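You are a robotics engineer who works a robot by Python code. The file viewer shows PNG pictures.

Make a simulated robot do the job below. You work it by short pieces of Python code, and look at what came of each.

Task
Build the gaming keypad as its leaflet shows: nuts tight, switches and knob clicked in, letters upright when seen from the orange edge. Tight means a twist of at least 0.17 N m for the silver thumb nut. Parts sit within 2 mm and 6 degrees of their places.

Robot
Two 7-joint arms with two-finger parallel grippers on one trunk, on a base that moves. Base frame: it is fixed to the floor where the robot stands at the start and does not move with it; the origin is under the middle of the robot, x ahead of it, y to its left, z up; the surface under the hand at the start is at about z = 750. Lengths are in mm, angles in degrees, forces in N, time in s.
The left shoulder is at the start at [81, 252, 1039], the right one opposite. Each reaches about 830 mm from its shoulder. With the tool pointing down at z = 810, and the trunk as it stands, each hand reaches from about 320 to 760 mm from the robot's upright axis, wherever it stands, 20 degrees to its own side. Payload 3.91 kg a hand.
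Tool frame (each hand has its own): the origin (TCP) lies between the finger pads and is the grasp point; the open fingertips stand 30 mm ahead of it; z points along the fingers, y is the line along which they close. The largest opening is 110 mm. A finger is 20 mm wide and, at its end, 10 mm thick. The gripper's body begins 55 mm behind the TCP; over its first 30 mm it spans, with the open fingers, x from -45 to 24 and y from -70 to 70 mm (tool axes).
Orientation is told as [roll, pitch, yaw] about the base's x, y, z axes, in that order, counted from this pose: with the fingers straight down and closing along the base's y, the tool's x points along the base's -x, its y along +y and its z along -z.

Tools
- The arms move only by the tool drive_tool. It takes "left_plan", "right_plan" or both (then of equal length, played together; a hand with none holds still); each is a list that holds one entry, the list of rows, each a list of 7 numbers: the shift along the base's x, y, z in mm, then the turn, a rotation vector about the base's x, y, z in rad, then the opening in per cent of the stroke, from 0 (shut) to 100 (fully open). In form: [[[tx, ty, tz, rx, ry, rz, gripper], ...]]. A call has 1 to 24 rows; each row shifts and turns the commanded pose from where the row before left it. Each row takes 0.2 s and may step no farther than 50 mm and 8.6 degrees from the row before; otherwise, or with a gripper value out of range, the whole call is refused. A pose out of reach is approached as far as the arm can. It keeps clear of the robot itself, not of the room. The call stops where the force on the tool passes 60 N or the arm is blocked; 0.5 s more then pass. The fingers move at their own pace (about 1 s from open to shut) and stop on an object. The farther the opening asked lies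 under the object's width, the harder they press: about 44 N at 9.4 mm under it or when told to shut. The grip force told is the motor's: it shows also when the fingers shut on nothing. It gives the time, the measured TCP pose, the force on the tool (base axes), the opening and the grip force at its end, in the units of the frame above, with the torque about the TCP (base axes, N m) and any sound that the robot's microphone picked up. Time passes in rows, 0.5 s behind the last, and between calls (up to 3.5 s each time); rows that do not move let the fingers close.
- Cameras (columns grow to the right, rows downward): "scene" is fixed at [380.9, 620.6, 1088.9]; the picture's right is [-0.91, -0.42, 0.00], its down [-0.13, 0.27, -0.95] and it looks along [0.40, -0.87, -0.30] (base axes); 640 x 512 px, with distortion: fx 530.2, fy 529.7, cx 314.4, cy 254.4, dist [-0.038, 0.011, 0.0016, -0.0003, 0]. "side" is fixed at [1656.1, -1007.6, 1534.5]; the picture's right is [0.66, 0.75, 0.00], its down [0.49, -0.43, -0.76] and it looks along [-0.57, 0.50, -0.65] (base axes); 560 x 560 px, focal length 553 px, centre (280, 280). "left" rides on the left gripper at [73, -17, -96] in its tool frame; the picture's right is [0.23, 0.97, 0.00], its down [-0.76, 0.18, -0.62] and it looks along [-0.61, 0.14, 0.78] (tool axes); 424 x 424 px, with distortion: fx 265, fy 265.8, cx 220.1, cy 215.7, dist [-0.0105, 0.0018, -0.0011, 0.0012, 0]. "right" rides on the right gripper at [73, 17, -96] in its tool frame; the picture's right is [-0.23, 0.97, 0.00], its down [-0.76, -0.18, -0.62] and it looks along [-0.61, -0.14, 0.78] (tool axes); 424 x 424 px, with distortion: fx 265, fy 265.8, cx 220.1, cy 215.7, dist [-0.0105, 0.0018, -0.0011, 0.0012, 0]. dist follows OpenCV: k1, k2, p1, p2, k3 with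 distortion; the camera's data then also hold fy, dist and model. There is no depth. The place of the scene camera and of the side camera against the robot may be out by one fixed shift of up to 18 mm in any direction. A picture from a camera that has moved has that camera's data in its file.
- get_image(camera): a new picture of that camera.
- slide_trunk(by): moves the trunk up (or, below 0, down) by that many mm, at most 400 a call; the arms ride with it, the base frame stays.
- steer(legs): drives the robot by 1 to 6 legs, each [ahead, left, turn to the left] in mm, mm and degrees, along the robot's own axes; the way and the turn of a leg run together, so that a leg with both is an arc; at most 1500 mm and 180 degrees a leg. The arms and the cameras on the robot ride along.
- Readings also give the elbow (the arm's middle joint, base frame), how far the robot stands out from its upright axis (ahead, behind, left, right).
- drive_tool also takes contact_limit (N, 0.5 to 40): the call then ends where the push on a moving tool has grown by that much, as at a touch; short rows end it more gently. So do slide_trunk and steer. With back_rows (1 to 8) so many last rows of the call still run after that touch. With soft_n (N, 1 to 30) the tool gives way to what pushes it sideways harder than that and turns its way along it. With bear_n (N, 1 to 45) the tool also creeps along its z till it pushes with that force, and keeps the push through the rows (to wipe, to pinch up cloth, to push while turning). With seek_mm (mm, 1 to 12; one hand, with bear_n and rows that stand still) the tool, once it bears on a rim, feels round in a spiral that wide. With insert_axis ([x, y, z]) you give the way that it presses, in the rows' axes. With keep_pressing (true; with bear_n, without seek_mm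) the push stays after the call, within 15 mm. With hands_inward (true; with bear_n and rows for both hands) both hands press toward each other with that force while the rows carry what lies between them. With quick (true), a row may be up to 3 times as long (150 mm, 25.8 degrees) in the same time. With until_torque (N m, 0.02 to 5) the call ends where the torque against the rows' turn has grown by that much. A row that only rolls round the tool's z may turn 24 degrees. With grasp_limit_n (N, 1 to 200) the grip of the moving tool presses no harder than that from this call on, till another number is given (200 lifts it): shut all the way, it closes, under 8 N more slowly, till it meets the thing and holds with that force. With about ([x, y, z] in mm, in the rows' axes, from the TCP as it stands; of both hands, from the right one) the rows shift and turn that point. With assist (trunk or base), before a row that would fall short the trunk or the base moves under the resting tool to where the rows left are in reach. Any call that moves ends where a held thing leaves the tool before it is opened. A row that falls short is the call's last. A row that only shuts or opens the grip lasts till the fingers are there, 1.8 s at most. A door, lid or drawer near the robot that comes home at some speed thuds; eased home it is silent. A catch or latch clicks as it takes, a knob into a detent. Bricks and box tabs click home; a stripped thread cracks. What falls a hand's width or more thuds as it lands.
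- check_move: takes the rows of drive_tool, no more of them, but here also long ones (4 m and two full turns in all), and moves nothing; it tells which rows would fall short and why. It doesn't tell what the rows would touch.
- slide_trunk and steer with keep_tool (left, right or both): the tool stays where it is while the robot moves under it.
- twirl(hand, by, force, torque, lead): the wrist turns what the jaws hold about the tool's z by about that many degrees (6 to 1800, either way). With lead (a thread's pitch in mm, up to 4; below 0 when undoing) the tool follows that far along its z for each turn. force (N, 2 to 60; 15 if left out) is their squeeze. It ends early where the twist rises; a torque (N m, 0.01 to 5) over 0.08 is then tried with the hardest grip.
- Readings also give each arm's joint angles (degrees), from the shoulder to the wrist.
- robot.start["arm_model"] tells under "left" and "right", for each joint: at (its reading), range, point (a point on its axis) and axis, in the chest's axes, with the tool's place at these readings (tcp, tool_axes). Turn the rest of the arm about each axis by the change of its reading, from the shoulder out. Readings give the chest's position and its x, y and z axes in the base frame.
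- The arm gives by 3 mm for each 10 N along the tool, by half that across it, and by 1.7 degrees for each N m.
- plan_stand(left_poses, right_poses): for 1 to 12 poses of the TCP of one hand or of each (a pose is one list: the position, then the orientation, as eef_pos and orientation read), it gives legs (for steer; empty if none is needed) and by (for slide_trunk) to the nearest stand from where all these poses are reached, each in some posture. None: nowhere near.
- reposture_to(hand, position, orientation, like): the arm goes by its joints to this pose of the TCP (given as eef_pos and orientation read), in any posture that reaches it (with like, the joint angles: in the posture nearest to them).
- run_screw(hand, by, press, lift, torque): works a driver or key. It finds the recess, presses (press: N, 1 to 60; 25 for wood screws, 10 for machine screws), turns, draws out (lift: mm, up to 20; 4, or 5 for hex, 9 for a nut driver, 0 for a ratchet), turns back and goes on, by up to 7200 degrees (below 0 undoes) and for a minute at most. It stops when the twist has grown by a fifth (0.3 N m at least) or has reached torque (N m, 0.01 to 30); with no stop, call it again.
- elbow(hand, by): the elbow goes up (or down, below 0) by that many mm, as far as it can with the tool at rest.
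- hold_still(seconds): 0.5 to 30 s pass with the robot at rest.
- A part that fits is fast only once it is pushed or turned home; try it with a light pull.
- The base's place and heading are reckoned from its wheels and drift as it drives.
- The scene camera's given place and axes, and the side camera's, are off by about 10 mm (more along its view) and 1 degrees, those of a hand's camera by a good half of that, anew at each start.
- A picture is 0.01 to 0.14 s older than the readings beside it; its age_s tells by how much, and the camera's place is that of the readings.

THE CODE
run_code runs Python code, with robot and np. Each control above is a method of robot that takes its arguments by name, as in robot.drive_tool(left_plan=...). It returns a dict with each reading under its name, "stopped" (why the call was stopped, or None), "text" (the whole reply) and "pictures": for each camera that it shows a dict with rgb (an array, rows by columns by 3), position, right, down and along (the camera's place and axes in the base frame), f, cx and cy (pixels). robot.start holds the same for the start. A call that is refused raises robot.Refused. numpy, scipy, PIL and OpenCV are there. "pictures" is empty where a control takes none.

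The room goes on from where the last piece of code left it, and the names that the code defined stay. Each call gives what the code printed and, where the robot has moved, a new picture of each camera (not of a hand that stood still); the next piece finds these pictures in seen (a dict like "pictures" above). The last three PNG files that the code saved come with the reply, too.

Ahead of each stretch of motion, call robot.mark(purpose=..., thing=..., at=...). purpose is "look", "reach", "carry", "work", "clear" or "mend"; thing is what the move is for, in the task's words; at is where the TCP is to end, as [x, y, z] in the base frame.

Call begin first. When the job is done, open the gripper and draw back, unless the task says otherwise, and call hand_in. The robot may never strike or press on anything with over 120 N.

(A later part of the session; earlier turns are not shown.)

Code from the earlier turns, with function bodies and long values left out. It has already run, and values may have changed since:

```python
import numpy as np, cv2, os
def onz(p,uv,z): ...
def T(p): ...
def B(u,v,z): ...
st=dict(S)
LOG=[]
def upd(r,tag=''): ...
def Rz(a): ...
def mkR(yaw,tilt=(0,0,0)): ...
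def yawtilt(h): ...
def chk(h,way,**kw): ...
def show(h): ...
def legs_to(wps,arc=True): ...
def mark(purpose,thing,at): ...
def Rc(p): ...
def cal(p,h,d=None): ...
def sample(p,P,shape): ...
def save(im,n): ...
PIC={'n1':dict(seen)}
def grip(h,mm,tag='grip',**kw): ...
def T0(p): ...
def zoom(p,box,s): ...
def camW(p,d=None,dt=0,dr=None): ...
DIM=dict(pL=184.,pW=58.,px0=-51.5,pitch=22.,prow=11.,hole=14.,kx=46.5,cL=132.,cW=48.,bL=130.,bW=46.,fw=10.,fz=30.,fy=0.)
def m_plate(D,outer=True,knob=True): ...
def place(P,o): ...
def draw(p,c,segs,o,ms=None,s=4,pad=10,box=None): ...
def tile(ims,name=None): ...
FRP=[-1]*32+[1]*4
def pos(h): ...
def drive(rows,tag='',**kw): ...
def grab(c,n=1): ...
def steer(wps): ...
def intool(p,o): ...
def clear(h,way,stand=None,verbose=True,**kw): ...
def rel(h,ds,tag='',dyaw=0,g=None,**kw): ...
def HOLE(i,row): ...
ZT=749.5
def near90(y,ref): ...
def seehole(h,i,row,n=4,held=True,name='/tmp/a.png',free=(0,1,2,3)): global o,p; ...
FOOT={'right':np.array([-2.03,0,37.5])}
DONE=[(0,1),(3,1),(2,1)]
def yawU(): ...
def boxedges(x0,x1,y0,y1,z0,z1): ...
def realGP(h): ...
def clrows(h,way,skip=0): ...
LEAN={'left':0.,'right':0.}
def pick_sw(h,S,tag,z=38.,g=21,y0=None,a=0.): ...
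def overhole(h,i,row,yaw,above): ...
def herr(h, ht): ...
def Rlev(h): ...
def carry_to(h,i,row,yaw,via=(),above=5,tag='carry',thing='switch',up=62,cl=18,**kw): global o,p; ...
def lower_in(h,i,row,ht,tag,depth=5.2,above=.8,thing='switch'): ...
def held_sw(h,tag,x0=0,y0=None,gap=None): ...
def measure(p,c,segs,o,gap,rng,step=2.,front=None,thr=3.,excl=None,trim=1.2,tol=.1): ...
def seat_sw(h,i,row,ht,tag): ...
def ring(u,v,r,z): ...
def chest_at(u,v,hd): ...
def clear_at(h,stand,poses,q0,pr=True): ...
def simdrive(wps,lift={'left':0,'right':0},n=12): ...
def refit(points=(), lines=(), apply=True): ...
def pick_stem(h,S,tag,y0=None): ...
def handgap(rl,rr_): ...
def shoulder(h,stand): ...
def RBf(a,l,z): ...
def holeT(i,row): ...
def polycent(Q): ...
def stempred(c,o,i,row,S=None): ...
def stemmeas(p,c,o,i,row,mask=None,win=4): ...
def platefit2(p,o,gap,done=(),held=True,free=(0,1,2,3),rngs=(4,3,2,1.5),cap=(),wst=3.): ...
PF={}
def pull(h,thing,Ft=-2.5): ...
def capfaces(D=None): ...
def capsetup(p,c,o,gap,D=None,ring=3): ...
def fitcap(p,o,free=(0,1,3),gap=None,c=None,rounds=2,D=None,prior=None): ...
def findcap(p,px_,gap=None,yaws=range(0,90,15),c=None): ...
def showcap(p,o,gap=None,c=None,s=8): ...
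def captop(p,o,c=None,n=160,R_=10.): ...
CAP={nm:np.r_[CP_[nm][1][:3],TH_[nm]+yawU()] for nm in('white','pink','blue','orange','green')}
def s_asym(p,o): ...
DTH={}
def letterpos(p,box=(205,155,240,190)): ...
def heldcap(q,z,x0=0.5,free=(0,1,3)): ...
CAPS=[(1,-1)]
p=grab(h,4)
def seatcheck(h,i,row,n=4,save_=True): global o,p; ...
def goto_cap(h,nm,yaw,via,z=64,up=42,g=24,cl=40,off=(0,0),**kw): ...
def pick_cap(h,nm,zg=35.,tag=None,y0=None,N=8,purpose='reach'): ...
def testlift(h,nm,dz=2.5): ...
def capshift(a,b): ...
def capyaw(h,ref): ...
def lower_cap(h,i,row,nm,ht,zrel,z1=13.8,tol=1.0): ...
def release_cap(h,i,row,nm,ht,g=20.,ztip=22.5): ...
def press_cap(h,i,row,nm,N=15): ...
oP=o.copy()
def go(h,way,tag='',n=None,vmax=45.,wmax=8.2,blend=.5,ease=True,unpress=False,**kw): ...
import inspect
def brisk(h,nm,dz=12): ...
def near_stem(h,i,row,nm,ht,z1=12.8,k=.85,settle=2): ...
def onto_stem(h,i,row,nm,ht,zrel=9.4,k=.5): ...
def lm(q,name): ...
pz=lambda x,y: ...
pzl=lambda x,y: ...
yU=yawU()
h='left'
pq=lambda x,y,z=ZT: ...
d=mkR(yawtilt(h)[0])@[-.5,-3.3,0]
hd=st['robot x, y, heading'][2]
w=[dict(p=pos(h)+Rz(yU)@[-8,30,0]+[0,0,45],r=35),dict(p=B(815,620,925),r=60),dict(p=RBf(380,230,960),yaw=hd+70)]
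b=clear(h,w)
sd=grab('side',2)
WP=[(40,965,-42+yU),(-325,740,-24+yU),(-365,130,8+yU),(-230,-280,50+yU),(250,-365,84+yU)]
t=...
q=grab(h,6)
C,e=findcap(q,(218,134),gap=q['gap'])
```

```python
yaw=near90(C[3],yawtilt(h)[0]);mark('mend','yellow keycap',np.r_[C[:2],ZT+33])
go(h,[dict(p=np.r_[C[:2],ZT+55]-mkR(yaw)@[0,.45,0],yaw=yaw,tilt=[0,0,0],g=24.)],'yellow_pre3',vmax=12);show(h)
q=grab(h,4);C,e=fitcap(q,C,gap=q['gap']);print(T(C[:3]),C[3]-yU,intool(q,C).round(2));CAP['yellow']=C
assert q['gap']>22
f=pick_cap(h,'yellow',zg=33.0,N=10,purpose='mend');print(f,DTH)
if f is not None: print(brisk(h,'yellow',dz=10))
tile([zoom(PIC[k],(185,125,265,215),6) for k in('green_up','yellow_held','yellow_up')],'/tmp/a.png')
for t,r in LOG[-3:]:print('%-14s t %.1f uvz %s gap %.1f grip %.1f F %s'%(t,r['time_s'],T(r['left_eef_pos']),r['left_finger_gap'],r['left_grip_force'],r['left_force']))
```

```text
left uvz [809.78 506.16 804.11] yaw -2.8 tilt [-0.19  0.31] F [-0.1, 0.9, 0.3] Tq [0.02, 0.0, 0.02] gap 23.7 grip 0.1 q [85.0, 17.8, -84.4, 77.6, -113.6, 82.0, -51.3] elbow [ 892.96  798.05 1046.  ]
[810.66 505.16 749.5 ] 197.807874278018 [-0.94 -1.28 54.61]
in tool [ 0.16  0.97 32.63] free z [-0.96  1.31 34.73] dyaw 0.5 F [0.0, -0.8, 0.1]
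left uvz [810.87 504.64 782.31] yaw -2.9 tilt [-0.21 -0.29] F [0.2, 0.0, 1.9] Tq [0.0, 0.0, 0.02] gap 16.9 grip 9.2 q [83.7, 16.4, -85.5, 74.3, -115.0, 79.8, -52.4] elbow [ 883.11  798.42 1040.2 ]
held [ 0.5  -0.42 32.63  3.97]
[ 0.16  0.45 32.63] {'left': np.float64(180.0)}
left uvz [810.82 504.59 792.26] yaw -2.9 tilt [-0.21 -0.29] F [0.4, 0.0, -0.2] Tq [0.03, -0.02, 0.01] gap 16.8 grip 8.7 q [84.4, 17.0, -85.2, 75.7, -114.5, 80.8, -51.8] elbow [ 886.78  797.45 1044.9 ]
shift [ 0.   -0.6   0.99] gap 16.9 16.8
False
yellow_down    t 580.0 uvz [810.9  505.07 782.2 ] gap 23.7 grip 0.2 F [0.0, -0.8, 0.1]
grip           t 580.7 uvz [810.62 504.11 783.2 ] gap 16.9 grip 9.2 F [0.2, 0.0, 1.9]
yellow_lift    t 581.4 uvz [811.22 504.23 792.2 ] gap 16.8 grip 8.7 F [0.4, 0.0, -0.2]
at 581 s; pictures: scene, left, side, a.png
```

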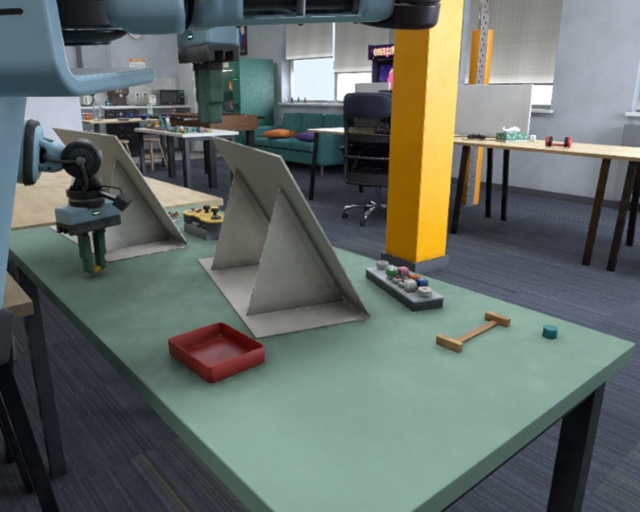

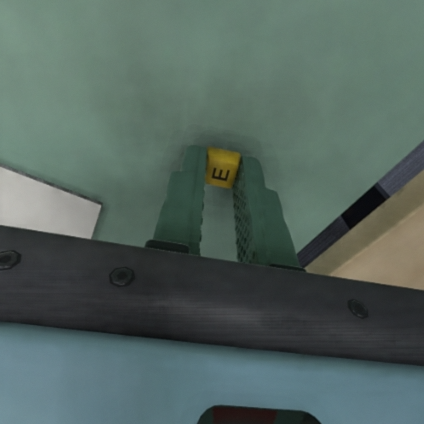

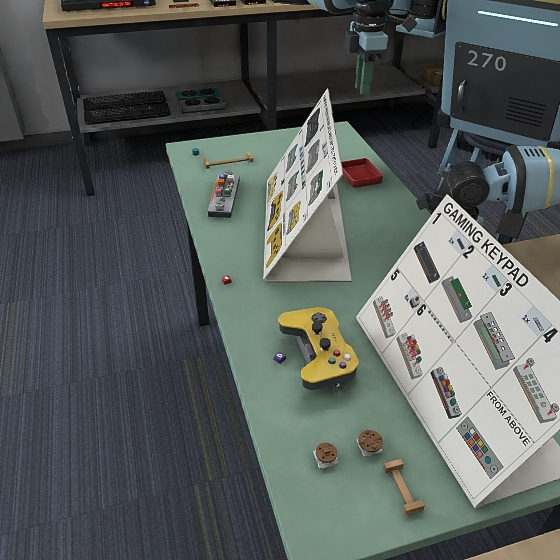

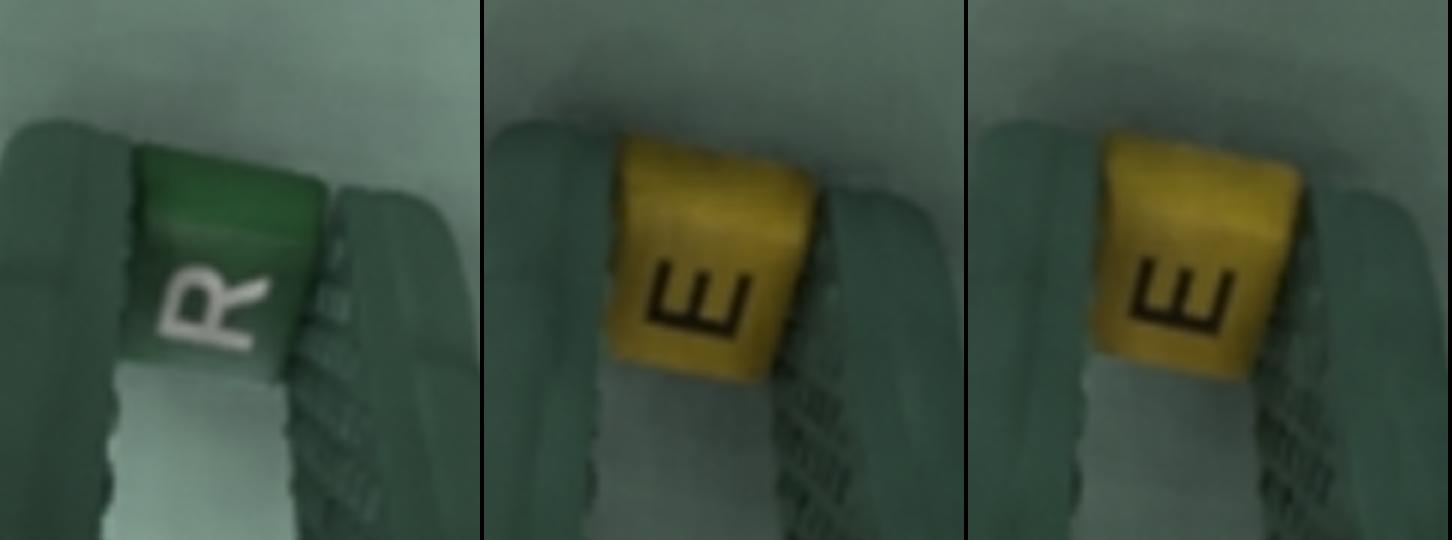

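```python
qs=[PIC['yellow_up']]
for k in range(2):
    r=upd(robot.hold_still(seconds=.5),'hold');q=grab(h,2);qs.append(q);print(r['time_s'],st[h+'_finger_gap'],st[h+'_grip_force'],capshift(PIC['yellow_held'],q).round(2))
    if st[h+'_finger_gap']<15.5:break
tile([zoom(x,(185,125,265,215),6) for x in qs],'/tmp/a.png')
```

```text
581.9 16.8 8.4 [ 0.   -0.6   0.99]
582.4 16.8 8.8 [ 0.   -0.6   0.99]
at 582 s; pictures: scene, side, a.png
```

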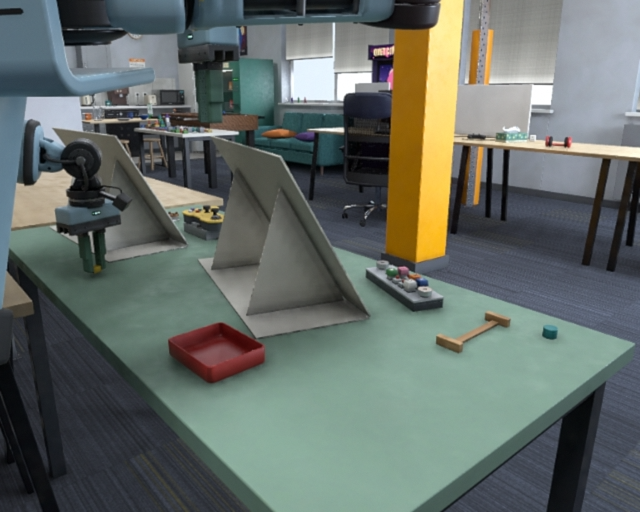

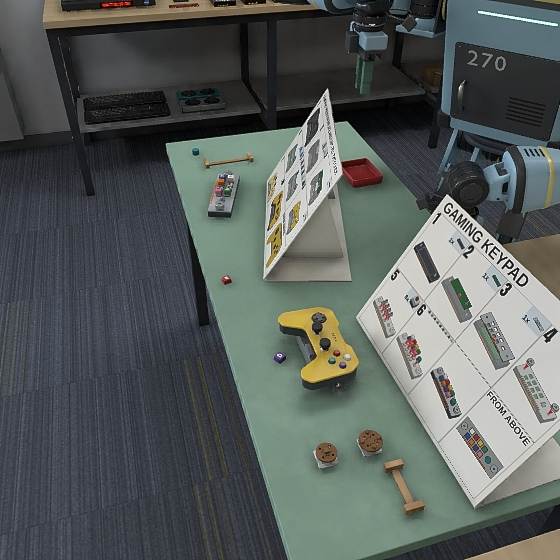

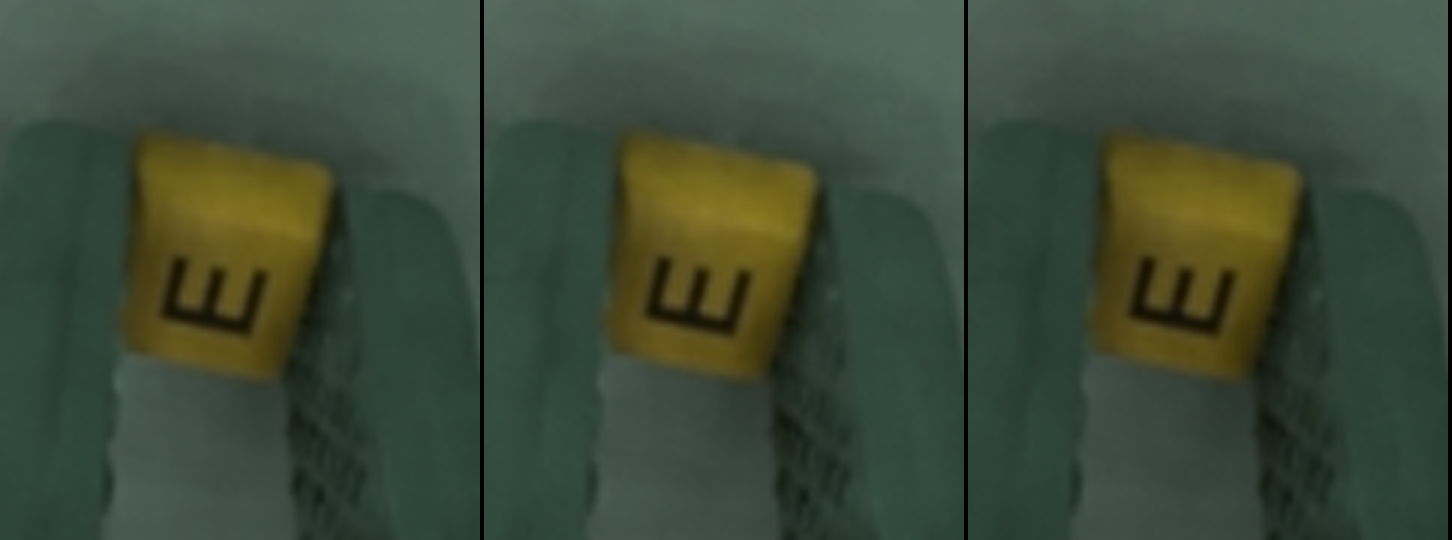

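```python
mark('carry','yellow keycap',pos(h))
r=drive({h:[[0,0,0,0,0,0,0.]]*3},'firmer',grasp_limit_n=12.5);show(h)
q=grab(h,3);print(r['time_s'],capshift(PIC['yellow_held'],q).round(2))
tile([zoom(x,(185,125,265,215),6) for x in (qs[-1],q)],'/tmp/a.png')
```

```text
left uvz [810.72 504.72 792.12] yaw -2.9 tilt [-0.21 -0.29] F [0.8, -0.3, 0.0] Tq [0.0, 0.01, -0.03] gap 16.8 grip 8.4 q [84.4, 16.9, -85.3, 75.7, -114.5, 80.9, -51.8] elbow [ 887.1   795.43 1042.6 ]
583.0 [ 0.   -0.6   0.99]
at 583 s; pictures: scene, side, a.png
```

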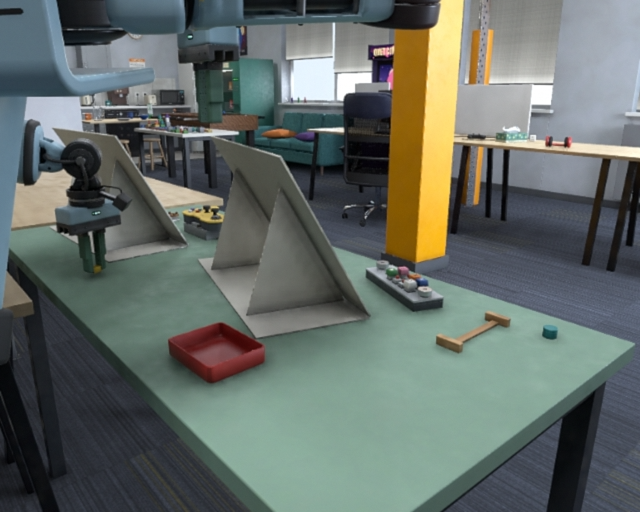

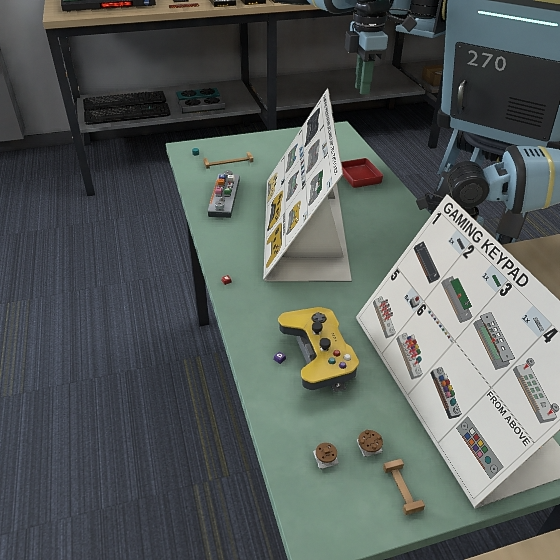

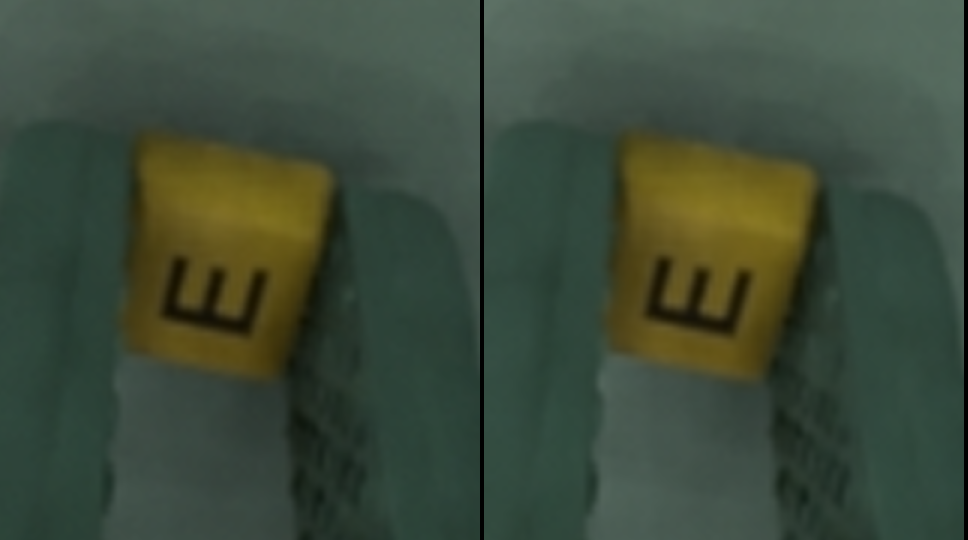

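```python
FOOT[h]=np.array([.1,.45,33.7]);DTH[h]=-180.;PIC['yellow_held']=q
mark('carry','yellow keycap',pos(h)+[0,0,52])
rel(h,[[0,0,v] for v in(2,5,9,12,11,8,4,1)],'yellow_rise');show(h)
q=grab(h,3);print(capshift(PIC['yellow_held'],q).round(2))
WPt=[(330,900,-56),(-170,905,-57),(-350,700,-30),(-385,450,-3),(-360,240,-8)]
WP=[(u,v,a+yU) for u,v,a in WPt];simdrive(WP+[(-255,139,-10.8+yU)])
x,y_,a=st['robot x, y, heading'];hb=Rz(-a)@(pos(h)-[x,y_,0]);print(hb.round())
P_=np.array([x,y_,0.]);pth=[]
for dx,dy,dth in legs_to(WP+[(-255,139,-10.8+yU)]):
    for k in range(3):
        a+=dth/6;P_=P_+Rz(a)@[dx/3,dy/3,0];a+=dth/6;pth.append(tuple(T(P_+Rz(a)@hb)[:2].round().astype(int).tolist()))
print(pth)
```

```text
left uvz [810.46 505.04 844.42] yaw -2.9 tilt [-0.21 -0.29] F [1.1, -0.9, 0.6] Tq [0.02, -0.05, 0.0] gap 16.8 grip 8.9 q [88.4, 18.9, -83.2, 81.5, -111.6, 86.1, -49.5] elbow [ 903.78  796.21 1063.7 ]
[0.   0.   0.99]
leg -91 -52 -5 min table dist 264
leg -280 -414 -1 min table dist 303
leg 11 -275 27 min table dist 346
leg 38 -252 27 min table dist 367
leg 45 -207 -5 min table dist 360
leg 120 -83 -3 min table dist 255
{'desk': 317, 'left arm': 53, 'left hand': 72, 'right arm': 173, 'right hand': 60}
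[516.  75. 844.]
[(767, 507), (724, 510), (681, 514), (512, 512), (343, 512), (174, 513), (161, 513), (147, 511), (134, 506), (134, 503), (134, 500), (134, 497), (146, 412), (155, 327), (162, 242), (197, 200), (232, 158), (266, 115)]
at 585 s; pictures: scene, left, side
```

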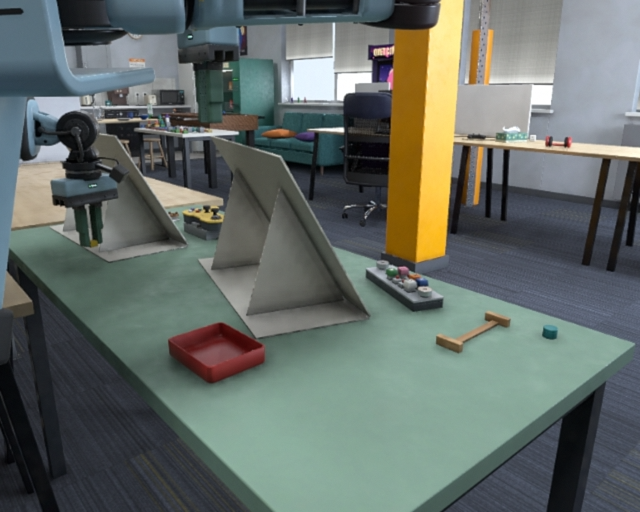

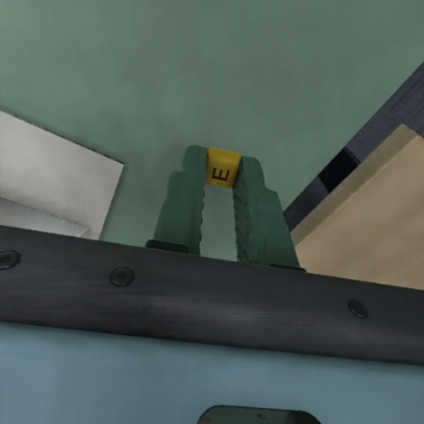

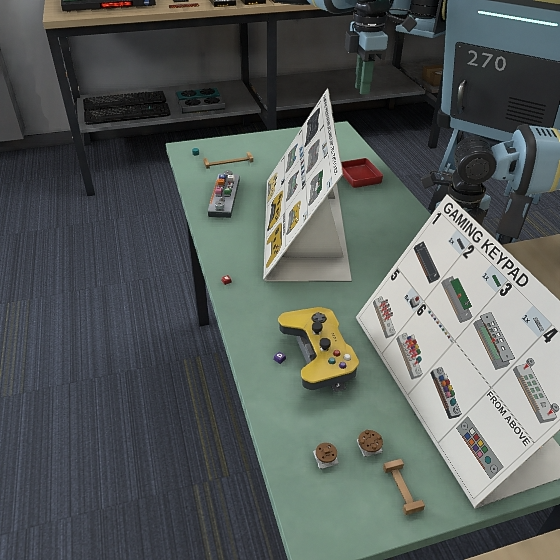

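```python
mark('carry','yellow keycap',B(175,513,844))
r=steer(WP[:2]);show(h)
pl,pr=grab('left',3),grab('right',3);print(capshift(PIC['yellow_held'],pl).round(2))
save(np.hstack([lm(pl,'l')[:620],lm(pr,'r')[:620]]),'/tmp/a.png')
```

```text
None
robot uv [-172.58  897.62] heading -76.6 chest [436.9, 653.0, 1195.2] out [579.0, 280.0, 402.0, 576.0]
left uvz [176.93 508.13 845.  ] yaw -8.4 tilt [-0.26 -0.37] F [0.2, 1.0, 0.3] Tq [0.02, 0.01, 0.04] gap 16.8 grip 8.8 q [88.4, 18.9, -83.2, 81.5, -111.6, 86.2, -49.5] elbow [ 297.05  793.21 1065.1 ]
[0.   0.   0.89]
at 590 s; pictures: scene, right, left, side, a.png
```

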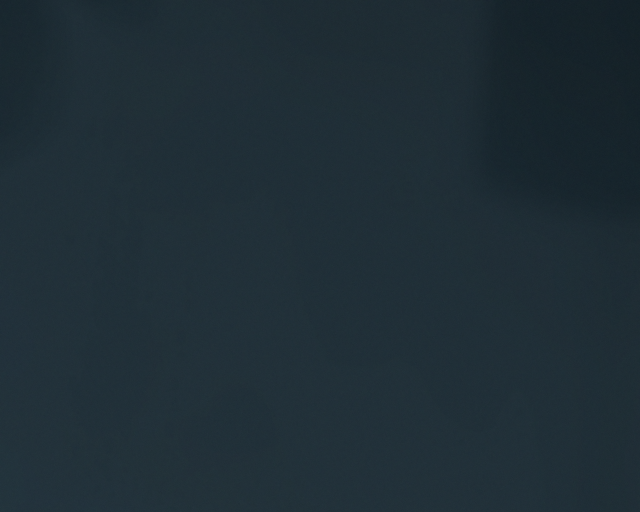

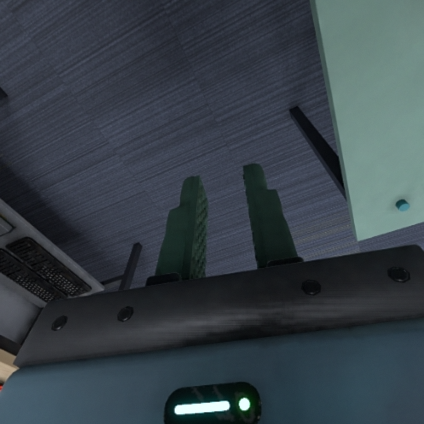

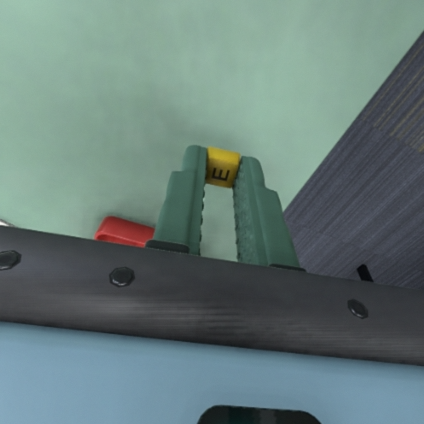

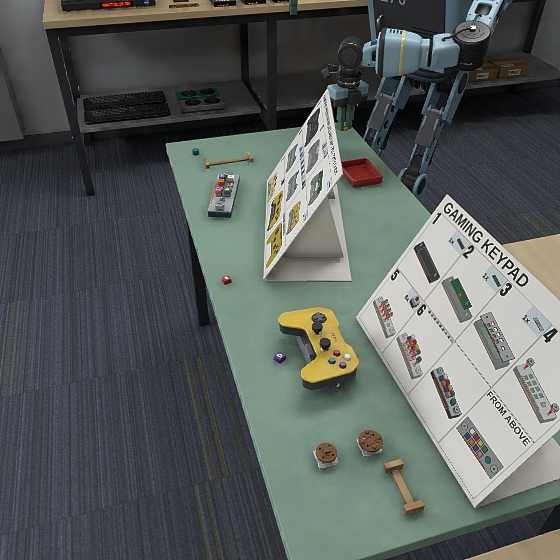

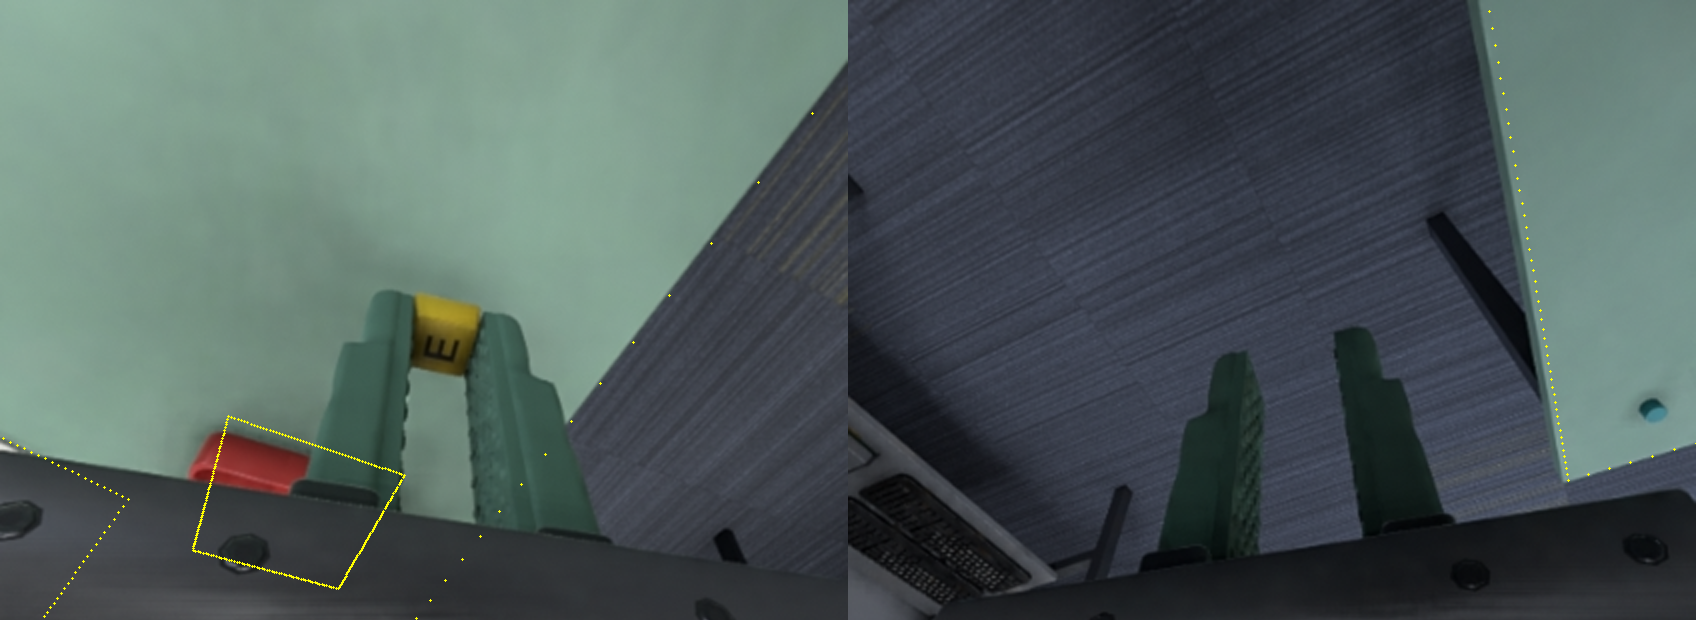

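```python
c=camW(pr);cl_=camW(pl)
e1=pz(1479,3);cn=pz(1567,482);e2=pzl(846,62);e3=pzl(568,424)
for v in(e1,cn,e2,e3):print(T(v))
refit(points=[((0,0),cn,.4)],lines=[(0,0,e1,1),(1,597,e2,1),(1,597,e3,1)]);yU=yawU()
WP=[(u,v,a+yU) for u,v,a in [(-350,700,-30),(-385,450,-5),(-345,270,-12),(-262,170,-18)]];simdrive(WP)
mark('carry','yellow keycap',B(250,82,844))
r=steer(WP);show(h)
pl,pr=grab('left',4),grab('right',3);print(capshift(PIC['yellow_held'],pl).round(2))
save(np.hstack([lm(pl,'l')[:620],lm(pr,'r')[:620]]),'/tmp/a.png')
```

```text
[ -5.37 472.44 749.5 ]
[ -1.66  -1.41 749.5 ]
[ 75.77 595.06 749.5 ]
[226.2  596.53 749.5 ]
frame [ 275.6 -221.8] -20.02 res [ 0.   0.4 -0.  -0.2  0.1]
robot uv [-163.89  901.27] heading -76.6 chest [436.9, 653.0, 1195.2] out [579.0, 280.0, 402.0, 576.0]
leg 3 -277 27 min table dist 342
leg 42 -251 25 min table dist 367
leg 66 -172 -7 min table dist 345
leg 106 -75 -6 min table dist 262
{'desk': 918, 'left arm': 120, 'left hand': 99, 'right arm': 436, 'right hand': 378}
None
robot uv [-270.04  161.03] heading -38.6 chest [100.7, 3.0, 1196.0] out [579.0, 280.0, 401.0, 577.0]
left uvz [246.69  68.07 843.7 ] yaw 29.8 tilt [ 0.2  -0.35] F [0.0, -0.5, 0.7] Tq [-0.02, 0.01, -0.01] gap 16.8 grip 9.1 q [88.4, 18.9, -83.2, 81.5, -111.6, 86.2, -49.5] elbow [ 168.85  362.09 1068.  ]
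[ 0.   -0.2   0.85]
at 599 s; pictures: scene, right, left, side, a.png
```

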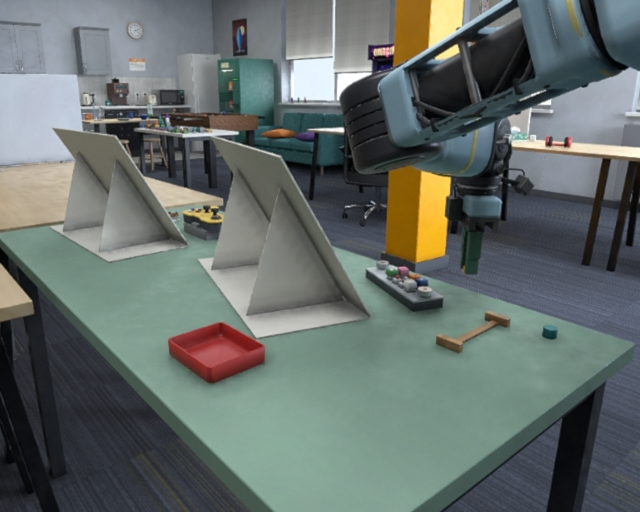

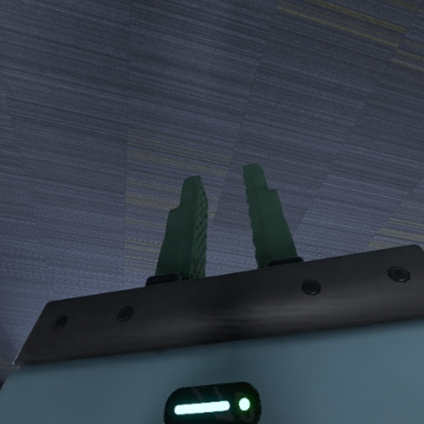

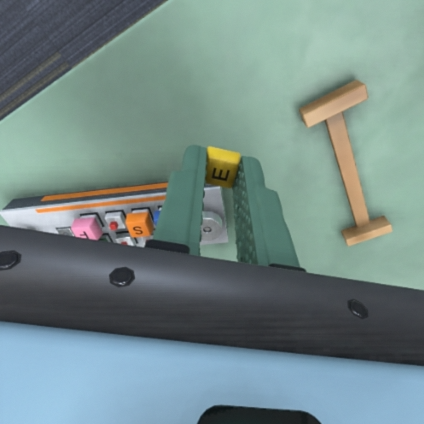

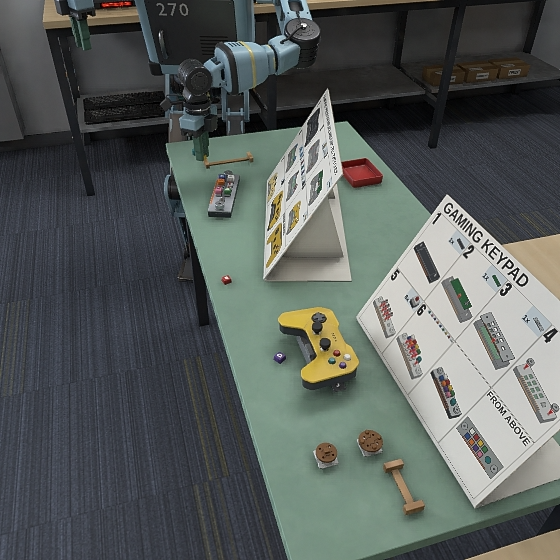

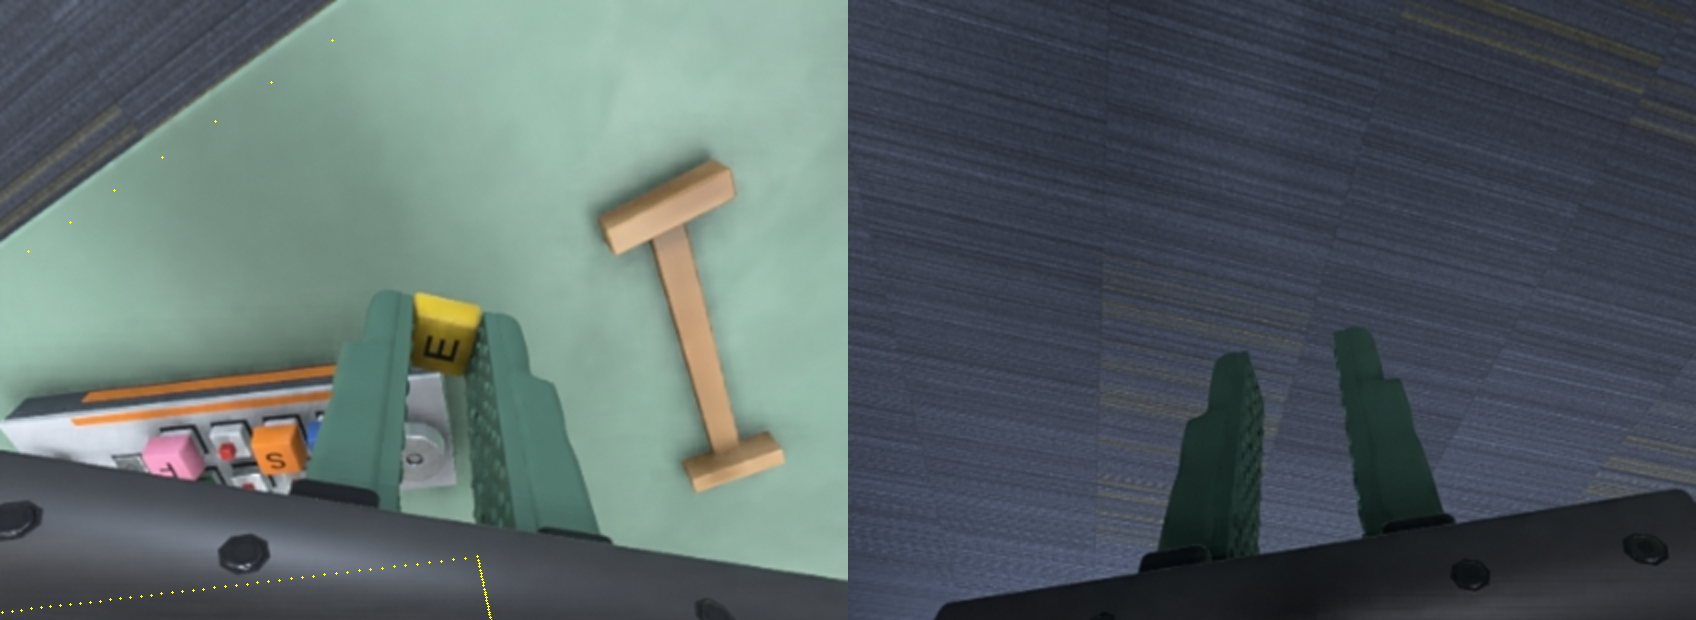

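```python
cl_=camW(pl);pp_=lambda x,y:onz(cl_,(x/2-.25,y/2-.25),771.)
c1,c2,c3=pp_(441,374),pp_(456,486),pp_(3,421);print(T(c1),T(c2),T(c3),np.linalg.norm(c1-c2),np.linalg.norm(c1-c3))
ya=np.degrees(np.arctan2(*(c3-c1)[[1,0]]));o=oP.copy();o[:3]=c1+Rz(ya)@[92,29,0];o[2]=771;o[3]=ya
o,ms,e=platefit2(pl,o,pl['gap'],done=DONE,rngs=(5,3,2),cap=CAPS,free=(0,1,3));print(T(o[:3]),o[3]-yU,e,len(ms[0]),PF['stems'])
save(draw(pl,camW(pl),m_plate(DIM),o,ms,s=4,box=(0,150,260,270)),'/tmp/a.png')
pl_=lambda x,y:np.array([362.2,108.3])+Rz(-19.6)[:2,:2]@[x,y]
refit(points=[(pl_(-90,0),place([-90,0,0],o),1),(pl_(90,0),place([90,0,0],o),1)],lines=[(1,0,pzl(335,1),1),(1,0,pzl(3,240),.5)]);yU=yawU();oP[:]=o
y=capyaw(h,140);P=overhole(h,2,1,y,19);print(y,T(P))
clear(h,[dict(p=(P+pos(h))/2*[1,1,0]+[0,0,850],yaw=(y+30)/2,tilt=[0,0,0]),dict(p=P+[0,0,20],yaw=y),dict(p=P-[0,0,10])])
```

```text
[264.57 104.28 771.  ] [285.81 160.33 771.  ] [434.15  42.15 771.  ] 59.93415127305958 180.60331531501484
[361.3  100.38 771.  ] -20.2477670138865 0.17219233888329083 31 1
frame [ 272.3 -225.6] -20.52 res [ 0.1  0.2 -0.1 -0.2 -0.3  0.6]
robot uv [-269.65  163.37] heading -38.6 chest [100.7, 3.0, 1196.0] out [579.0, 280.0, 401.0, 577.0]
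139.73694192385022 [362.1  121.03 823.7 ]
left clearance {'upper': (142, 6), 'elbow': (133, 6), 'fore': (100, 15), 'wrist': (123, 15), 'body': (86, 15), 'fing': (91, 15)} of 16 ik err 0.0 q [85.0, 14.0, -70.0, 52.0, -118.0, 84.0, 33.0] elbow [ 157.  347. 1052.]
at 599 s; pictures: a.png
```

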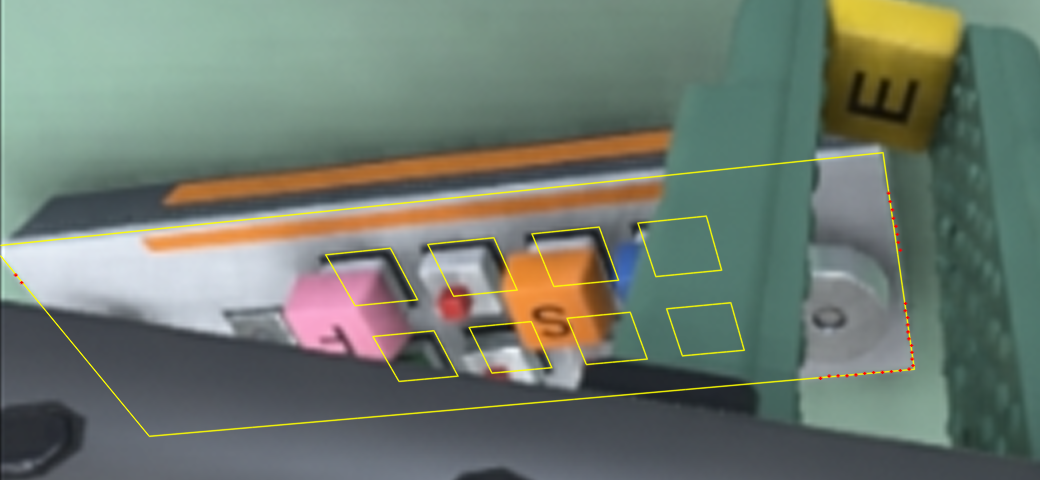

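```python
ht=carry_to(h,2,1,y,via=[dict(p=(P+pos(h))/2*[1,1,0]+[0,0,850],yaw=(y+30)/2,tilt=[0,0,0],r=40)],above=19,tag='yellow_over',thing='yellow keycap',up=0,cl=35,vmax=22)
print(capshift(PIC['yellow_held'],p).round(2),PF['stems'],PF['sd'].round(2))
```

```text
left clearance {'upper': (142, 7), 'elbow': (133, 7), 'fore': (101, 15), 'wrist': (127, 15), 'body': (91, 15), 'fing': (95, 15)} of 16 ik err 0.0 q [85.0, 15.0, -70.0, 53.0, -117.0, 85.0, 34.0] elbow [ 159.  350. 1055.]
every row is in reach
left uvz [361.89 120.1  824.57] yaw 139.6 tilt [0.21 0.09] F [0.2, 0.7, 0.4] Tq [-0.02, 0.03, -0.01] gap 16.8 grip 8.3 q [85.8, 14.8, -70.8, 53.1, -116.7, 84.9, 33.7] elbow [ 158.92  348.87 1057.3 ]
Traceback (most recent call last):
  File "code234", line 1, in <module>
    ht=carry_to(h,2,1,y,via=[dict(p=(P+pos(h))/2*[1,1,0]+[0,0,850],yaw=(y+30)/2,tilt=[0,0,0],r=40)],above=19,tag='yellow_over',thing='yellow keycap',up=0,cl=35,vmax=22)
  File "code112", line 31, in carry_to
    o,ms,e=platefit2(p,oP.copy(),p['gap'],done=DONE,rngs=(7,5,3,2),cap=CAPS)
           ~~~~~~~~~^^^^^^^^^^^^^^^^^^^^^^^^^^^^^^^^^^^^^^^^^^^^^^^^^^^^^^^^
  File "code145", line 26, in platefit2
    s=least_squares(f,np.zeros(len(free)),jac=J,loss='cauchy',f_scale=.3*rng/1.5);o[free]+=s.x
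  File "code145", line 24, in f
    return np.concatenate(r)
           ~~~~~~~~~~~~~~^^^
ValueError: need at least one array to concatenate
at 602 s; pictures: scene, left, side
```

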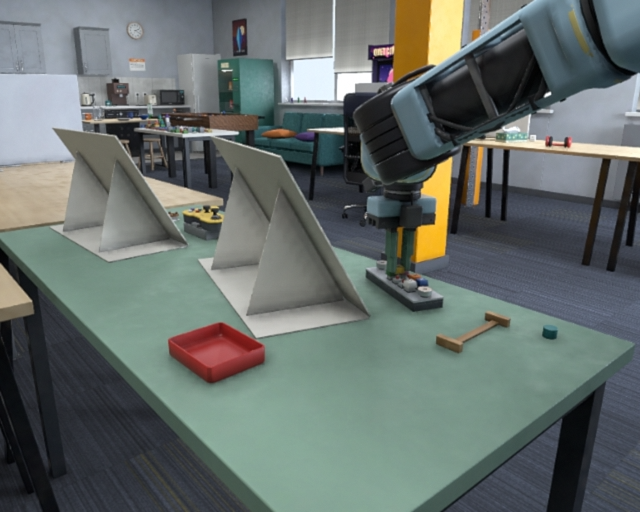

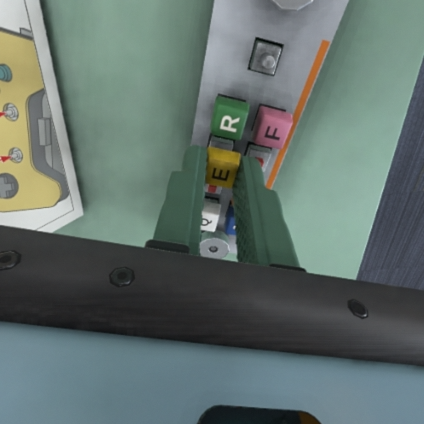

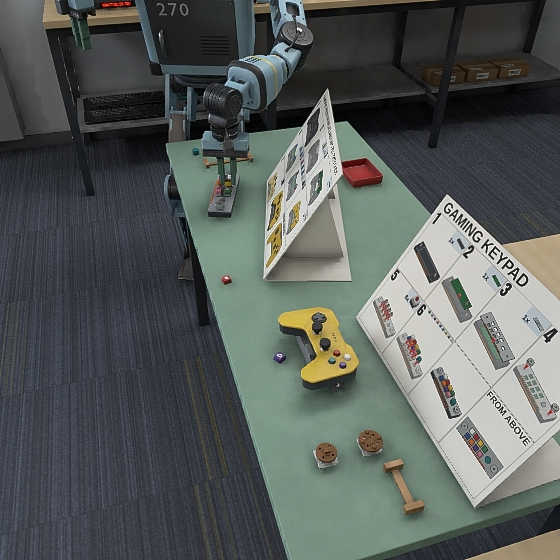

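```python
def rect(q,o_,x0=-95,x1=95,y0=-32,y1=32,s=7,z=0):
    X,Y=np.meshgrid(np.arange(x0,x1,1/s),np.arange(y1,y0,-1/s));return sample(camW(q),place(np.c_[X.ravel(),Y.ravel(),np.full(X.size,z)],o_),X.shape)
REF={}
for k,o0,cp,ft in(('green_over',None,CAPS[:3],[-.18,.45,32.9]),('green_rel',None,CAPS[:4],None),('pink_over',None,CAPS[:4],[.2,.45,33.7])):
    q=PIC[k];print(k,q['tcp'].round(1))
    R=q['R'];yw=np.degrees(np.arctan2(-R[0,1],R[1,1]))
    i,row={'green_over':(3,1),'green_rel':(3,1),'pink_over':(3,-1)}[k];ya=near90(-41.5,-41.5)
    o0=oP.copy();o0[3]=-41.5;o0[:3]=np.r_[q['tcp'][:2],771]-Rz(-41.5)@HOLE(i,row)
    o_,ms,e=platefit2(q,o0,q['gap'],done=DONE,rngs=(7,5,3,2),cap=cp,held=ft is not None);o_,ms,e=platefit2(q,o_,q['gap'],done=DONE,cap=cp,held=ft is not None);REF[k]=o_;print(o_.round(2),e,len(ms[0]))
save(np.vstack([rect(PIC[k],REF[k]) for k in REF]),'/tmp/a.png')
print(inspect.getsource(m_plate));print(FRP)
```

```text
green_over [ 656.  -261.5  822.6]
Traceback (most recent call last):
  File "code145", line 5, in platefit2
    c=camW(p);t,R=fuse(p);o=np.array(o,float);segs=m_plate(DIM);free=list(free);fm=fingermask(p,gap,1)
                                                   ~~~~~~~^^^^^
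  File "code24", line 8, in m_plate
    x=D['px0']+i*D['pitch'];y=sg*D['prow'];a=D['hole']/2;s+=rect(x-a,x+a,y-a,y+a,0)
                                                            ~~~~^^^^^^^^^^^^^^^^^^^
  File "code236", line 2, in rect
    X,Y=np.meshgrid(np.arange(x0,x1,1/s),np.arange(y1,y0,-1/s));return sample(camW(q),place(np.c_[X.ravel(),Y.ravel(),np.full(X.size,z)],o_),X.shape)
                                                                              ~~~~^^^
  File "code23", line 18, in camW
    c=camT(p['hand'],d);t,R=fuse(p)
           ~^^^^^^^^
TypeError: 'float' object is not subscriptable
at 602 s; pictures: none, as the robot has not moved
```

```python
plrect=rect
import linecache
def rect(x0,x1,y0,y1,z): return [((x0,y0,z),(x1,y0,z)),((x1,y0,z),(x1,y1,z)),((x1,y1,z),(x0,y1,z)),((x0,y1,z),(x0,y0,z))]
REF={}
for k,cp,ft in(('green_over',CAPS[:3],1),('green_rel',CAPS[:4],None),('pink_over',CAPS[:4],1)):
    q=PIC[k];i,row={'green_over':(3,1),'green_rel':(3,1),'pink_over':(3,-1)}[k]
    o0=oP.copy();o0[3]=-41.5;o0[:3]=np.r_[q['tcp'][:2],771]-Rz(-41.5)@HOLE(i,row)
    o_,ms,e=platefit2(q,o0,q['gap'],done=DONE,rngs=(7,5,3,2),cap=cp,held=ft is not None);o_,ms,e=platefit2(q,o_,q['gap'],done=DONE,cap=cp,held=ft is not None);REF[k]=o_;print(o_.round(2),e,len(ms[0]))
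save(np.vstack([plrect(PIC[k],REF[k]) for k in REF]),'/tmp/a.png')
```

```text
[ 634.53 -259.54  771.22  -41.49] 0.051679434752831876 59
[ 633.92 -258.5   771.44  -41.55] 0.06888133434813479 62
[ 634.46 -259.47  770.    -41.33] 0.07146656997531789 56
at 602 s; pictures: a.png
```

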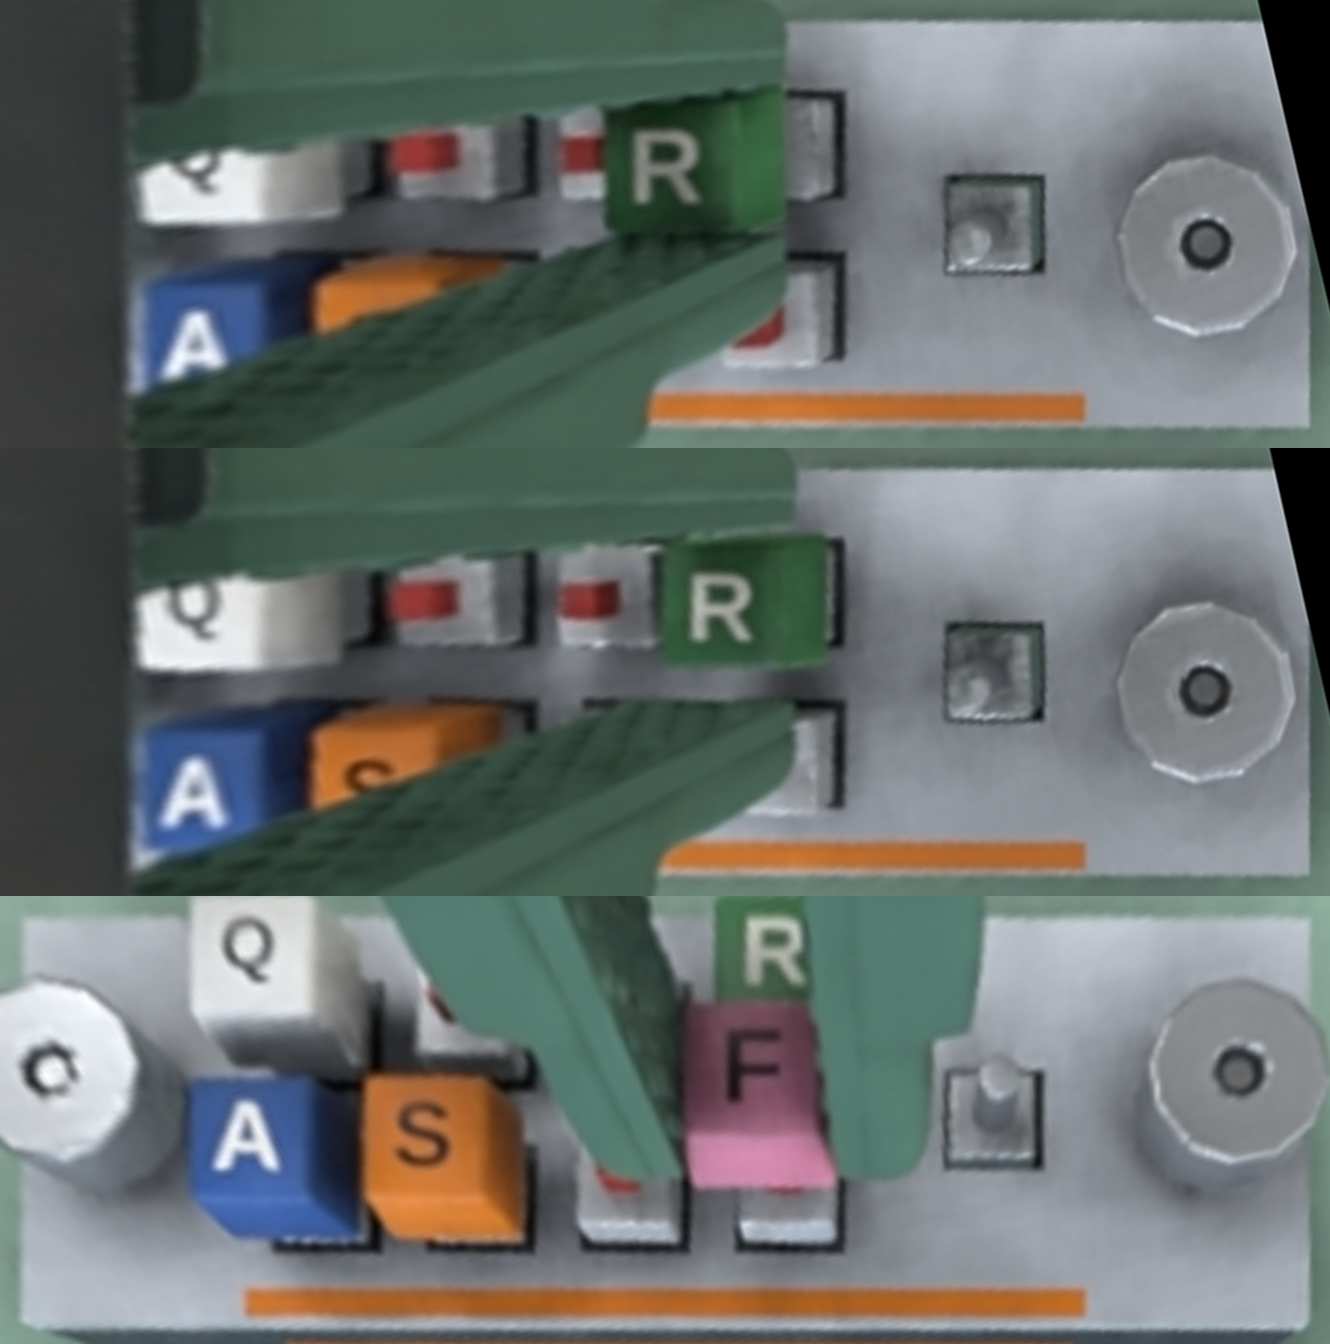

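```python
m_plate0=m_plate
def m_plate(D,outer=True,knob=True):
    return m_plate0(D)+[((-60,-24.25,0),(60,-24.25,0)),((60,-23.4,0),(60,-29,0)),((-60,-29,0),(-60,-23.4,0))]+rect(39.95,54.3,-7.15,7.15,0)
FRP=list(FRP[:36])+[0]*7
for k,cp,ft in(('green_over',CAPS[:3],1),('pink_over',CAPS[:4],1)):
    q=PIC[k];o_,ms,e=platefit2(q,REF[k],q['gap'],done=DONE,cap=cp);print(k,(o_-REF[k]).round(2),e,len(ms[0]),np.bincount(ms[0])[32:])
p=grab(h,4);PIC['yellow_over']=p
o,ms,e=platefit2(p,oP.copy(),p['gap'],done=DONE,rngs=(4,3,2),cap=CAPS)
ht=seehole(h,2,1,name=None);print('err',herr(h,ht).round(2),PF['stems'],PF['sd'].round(2),capshift(PIC['yellow_held'],p).round(2))
o_,ms,e=platefit2(p,o,p['gap'],done=DONE,cap=CAPS)
save(draw(p,camW(p),m_plate(DIM),o,ms,s=4,box=(150,0,400,240)),'/tmp/a.png')
```

```text
green_over [-0.02  0.01  0.08  0.02] 0.05580553695168557 99 [15 12 32  0 20  2  0  4  6  6  2]
pink_over [ 0.04  0.09 -0.05 -0.01] 0.07879059606779826 138 [ 0 16 27 13 59  2  2  6  6  1  6]
plate [362.69 107.89 771.28] yaw -40.10 e 0.07 84 hole in tool [ 0.42  0.04 53.31] dyaw 0.30
err [ 0.32 -0.41 19.61] 0 [0.04 0.04 0.11 0.05] [0.   0.   0.93]
at 602 s; pictures: a.png
```

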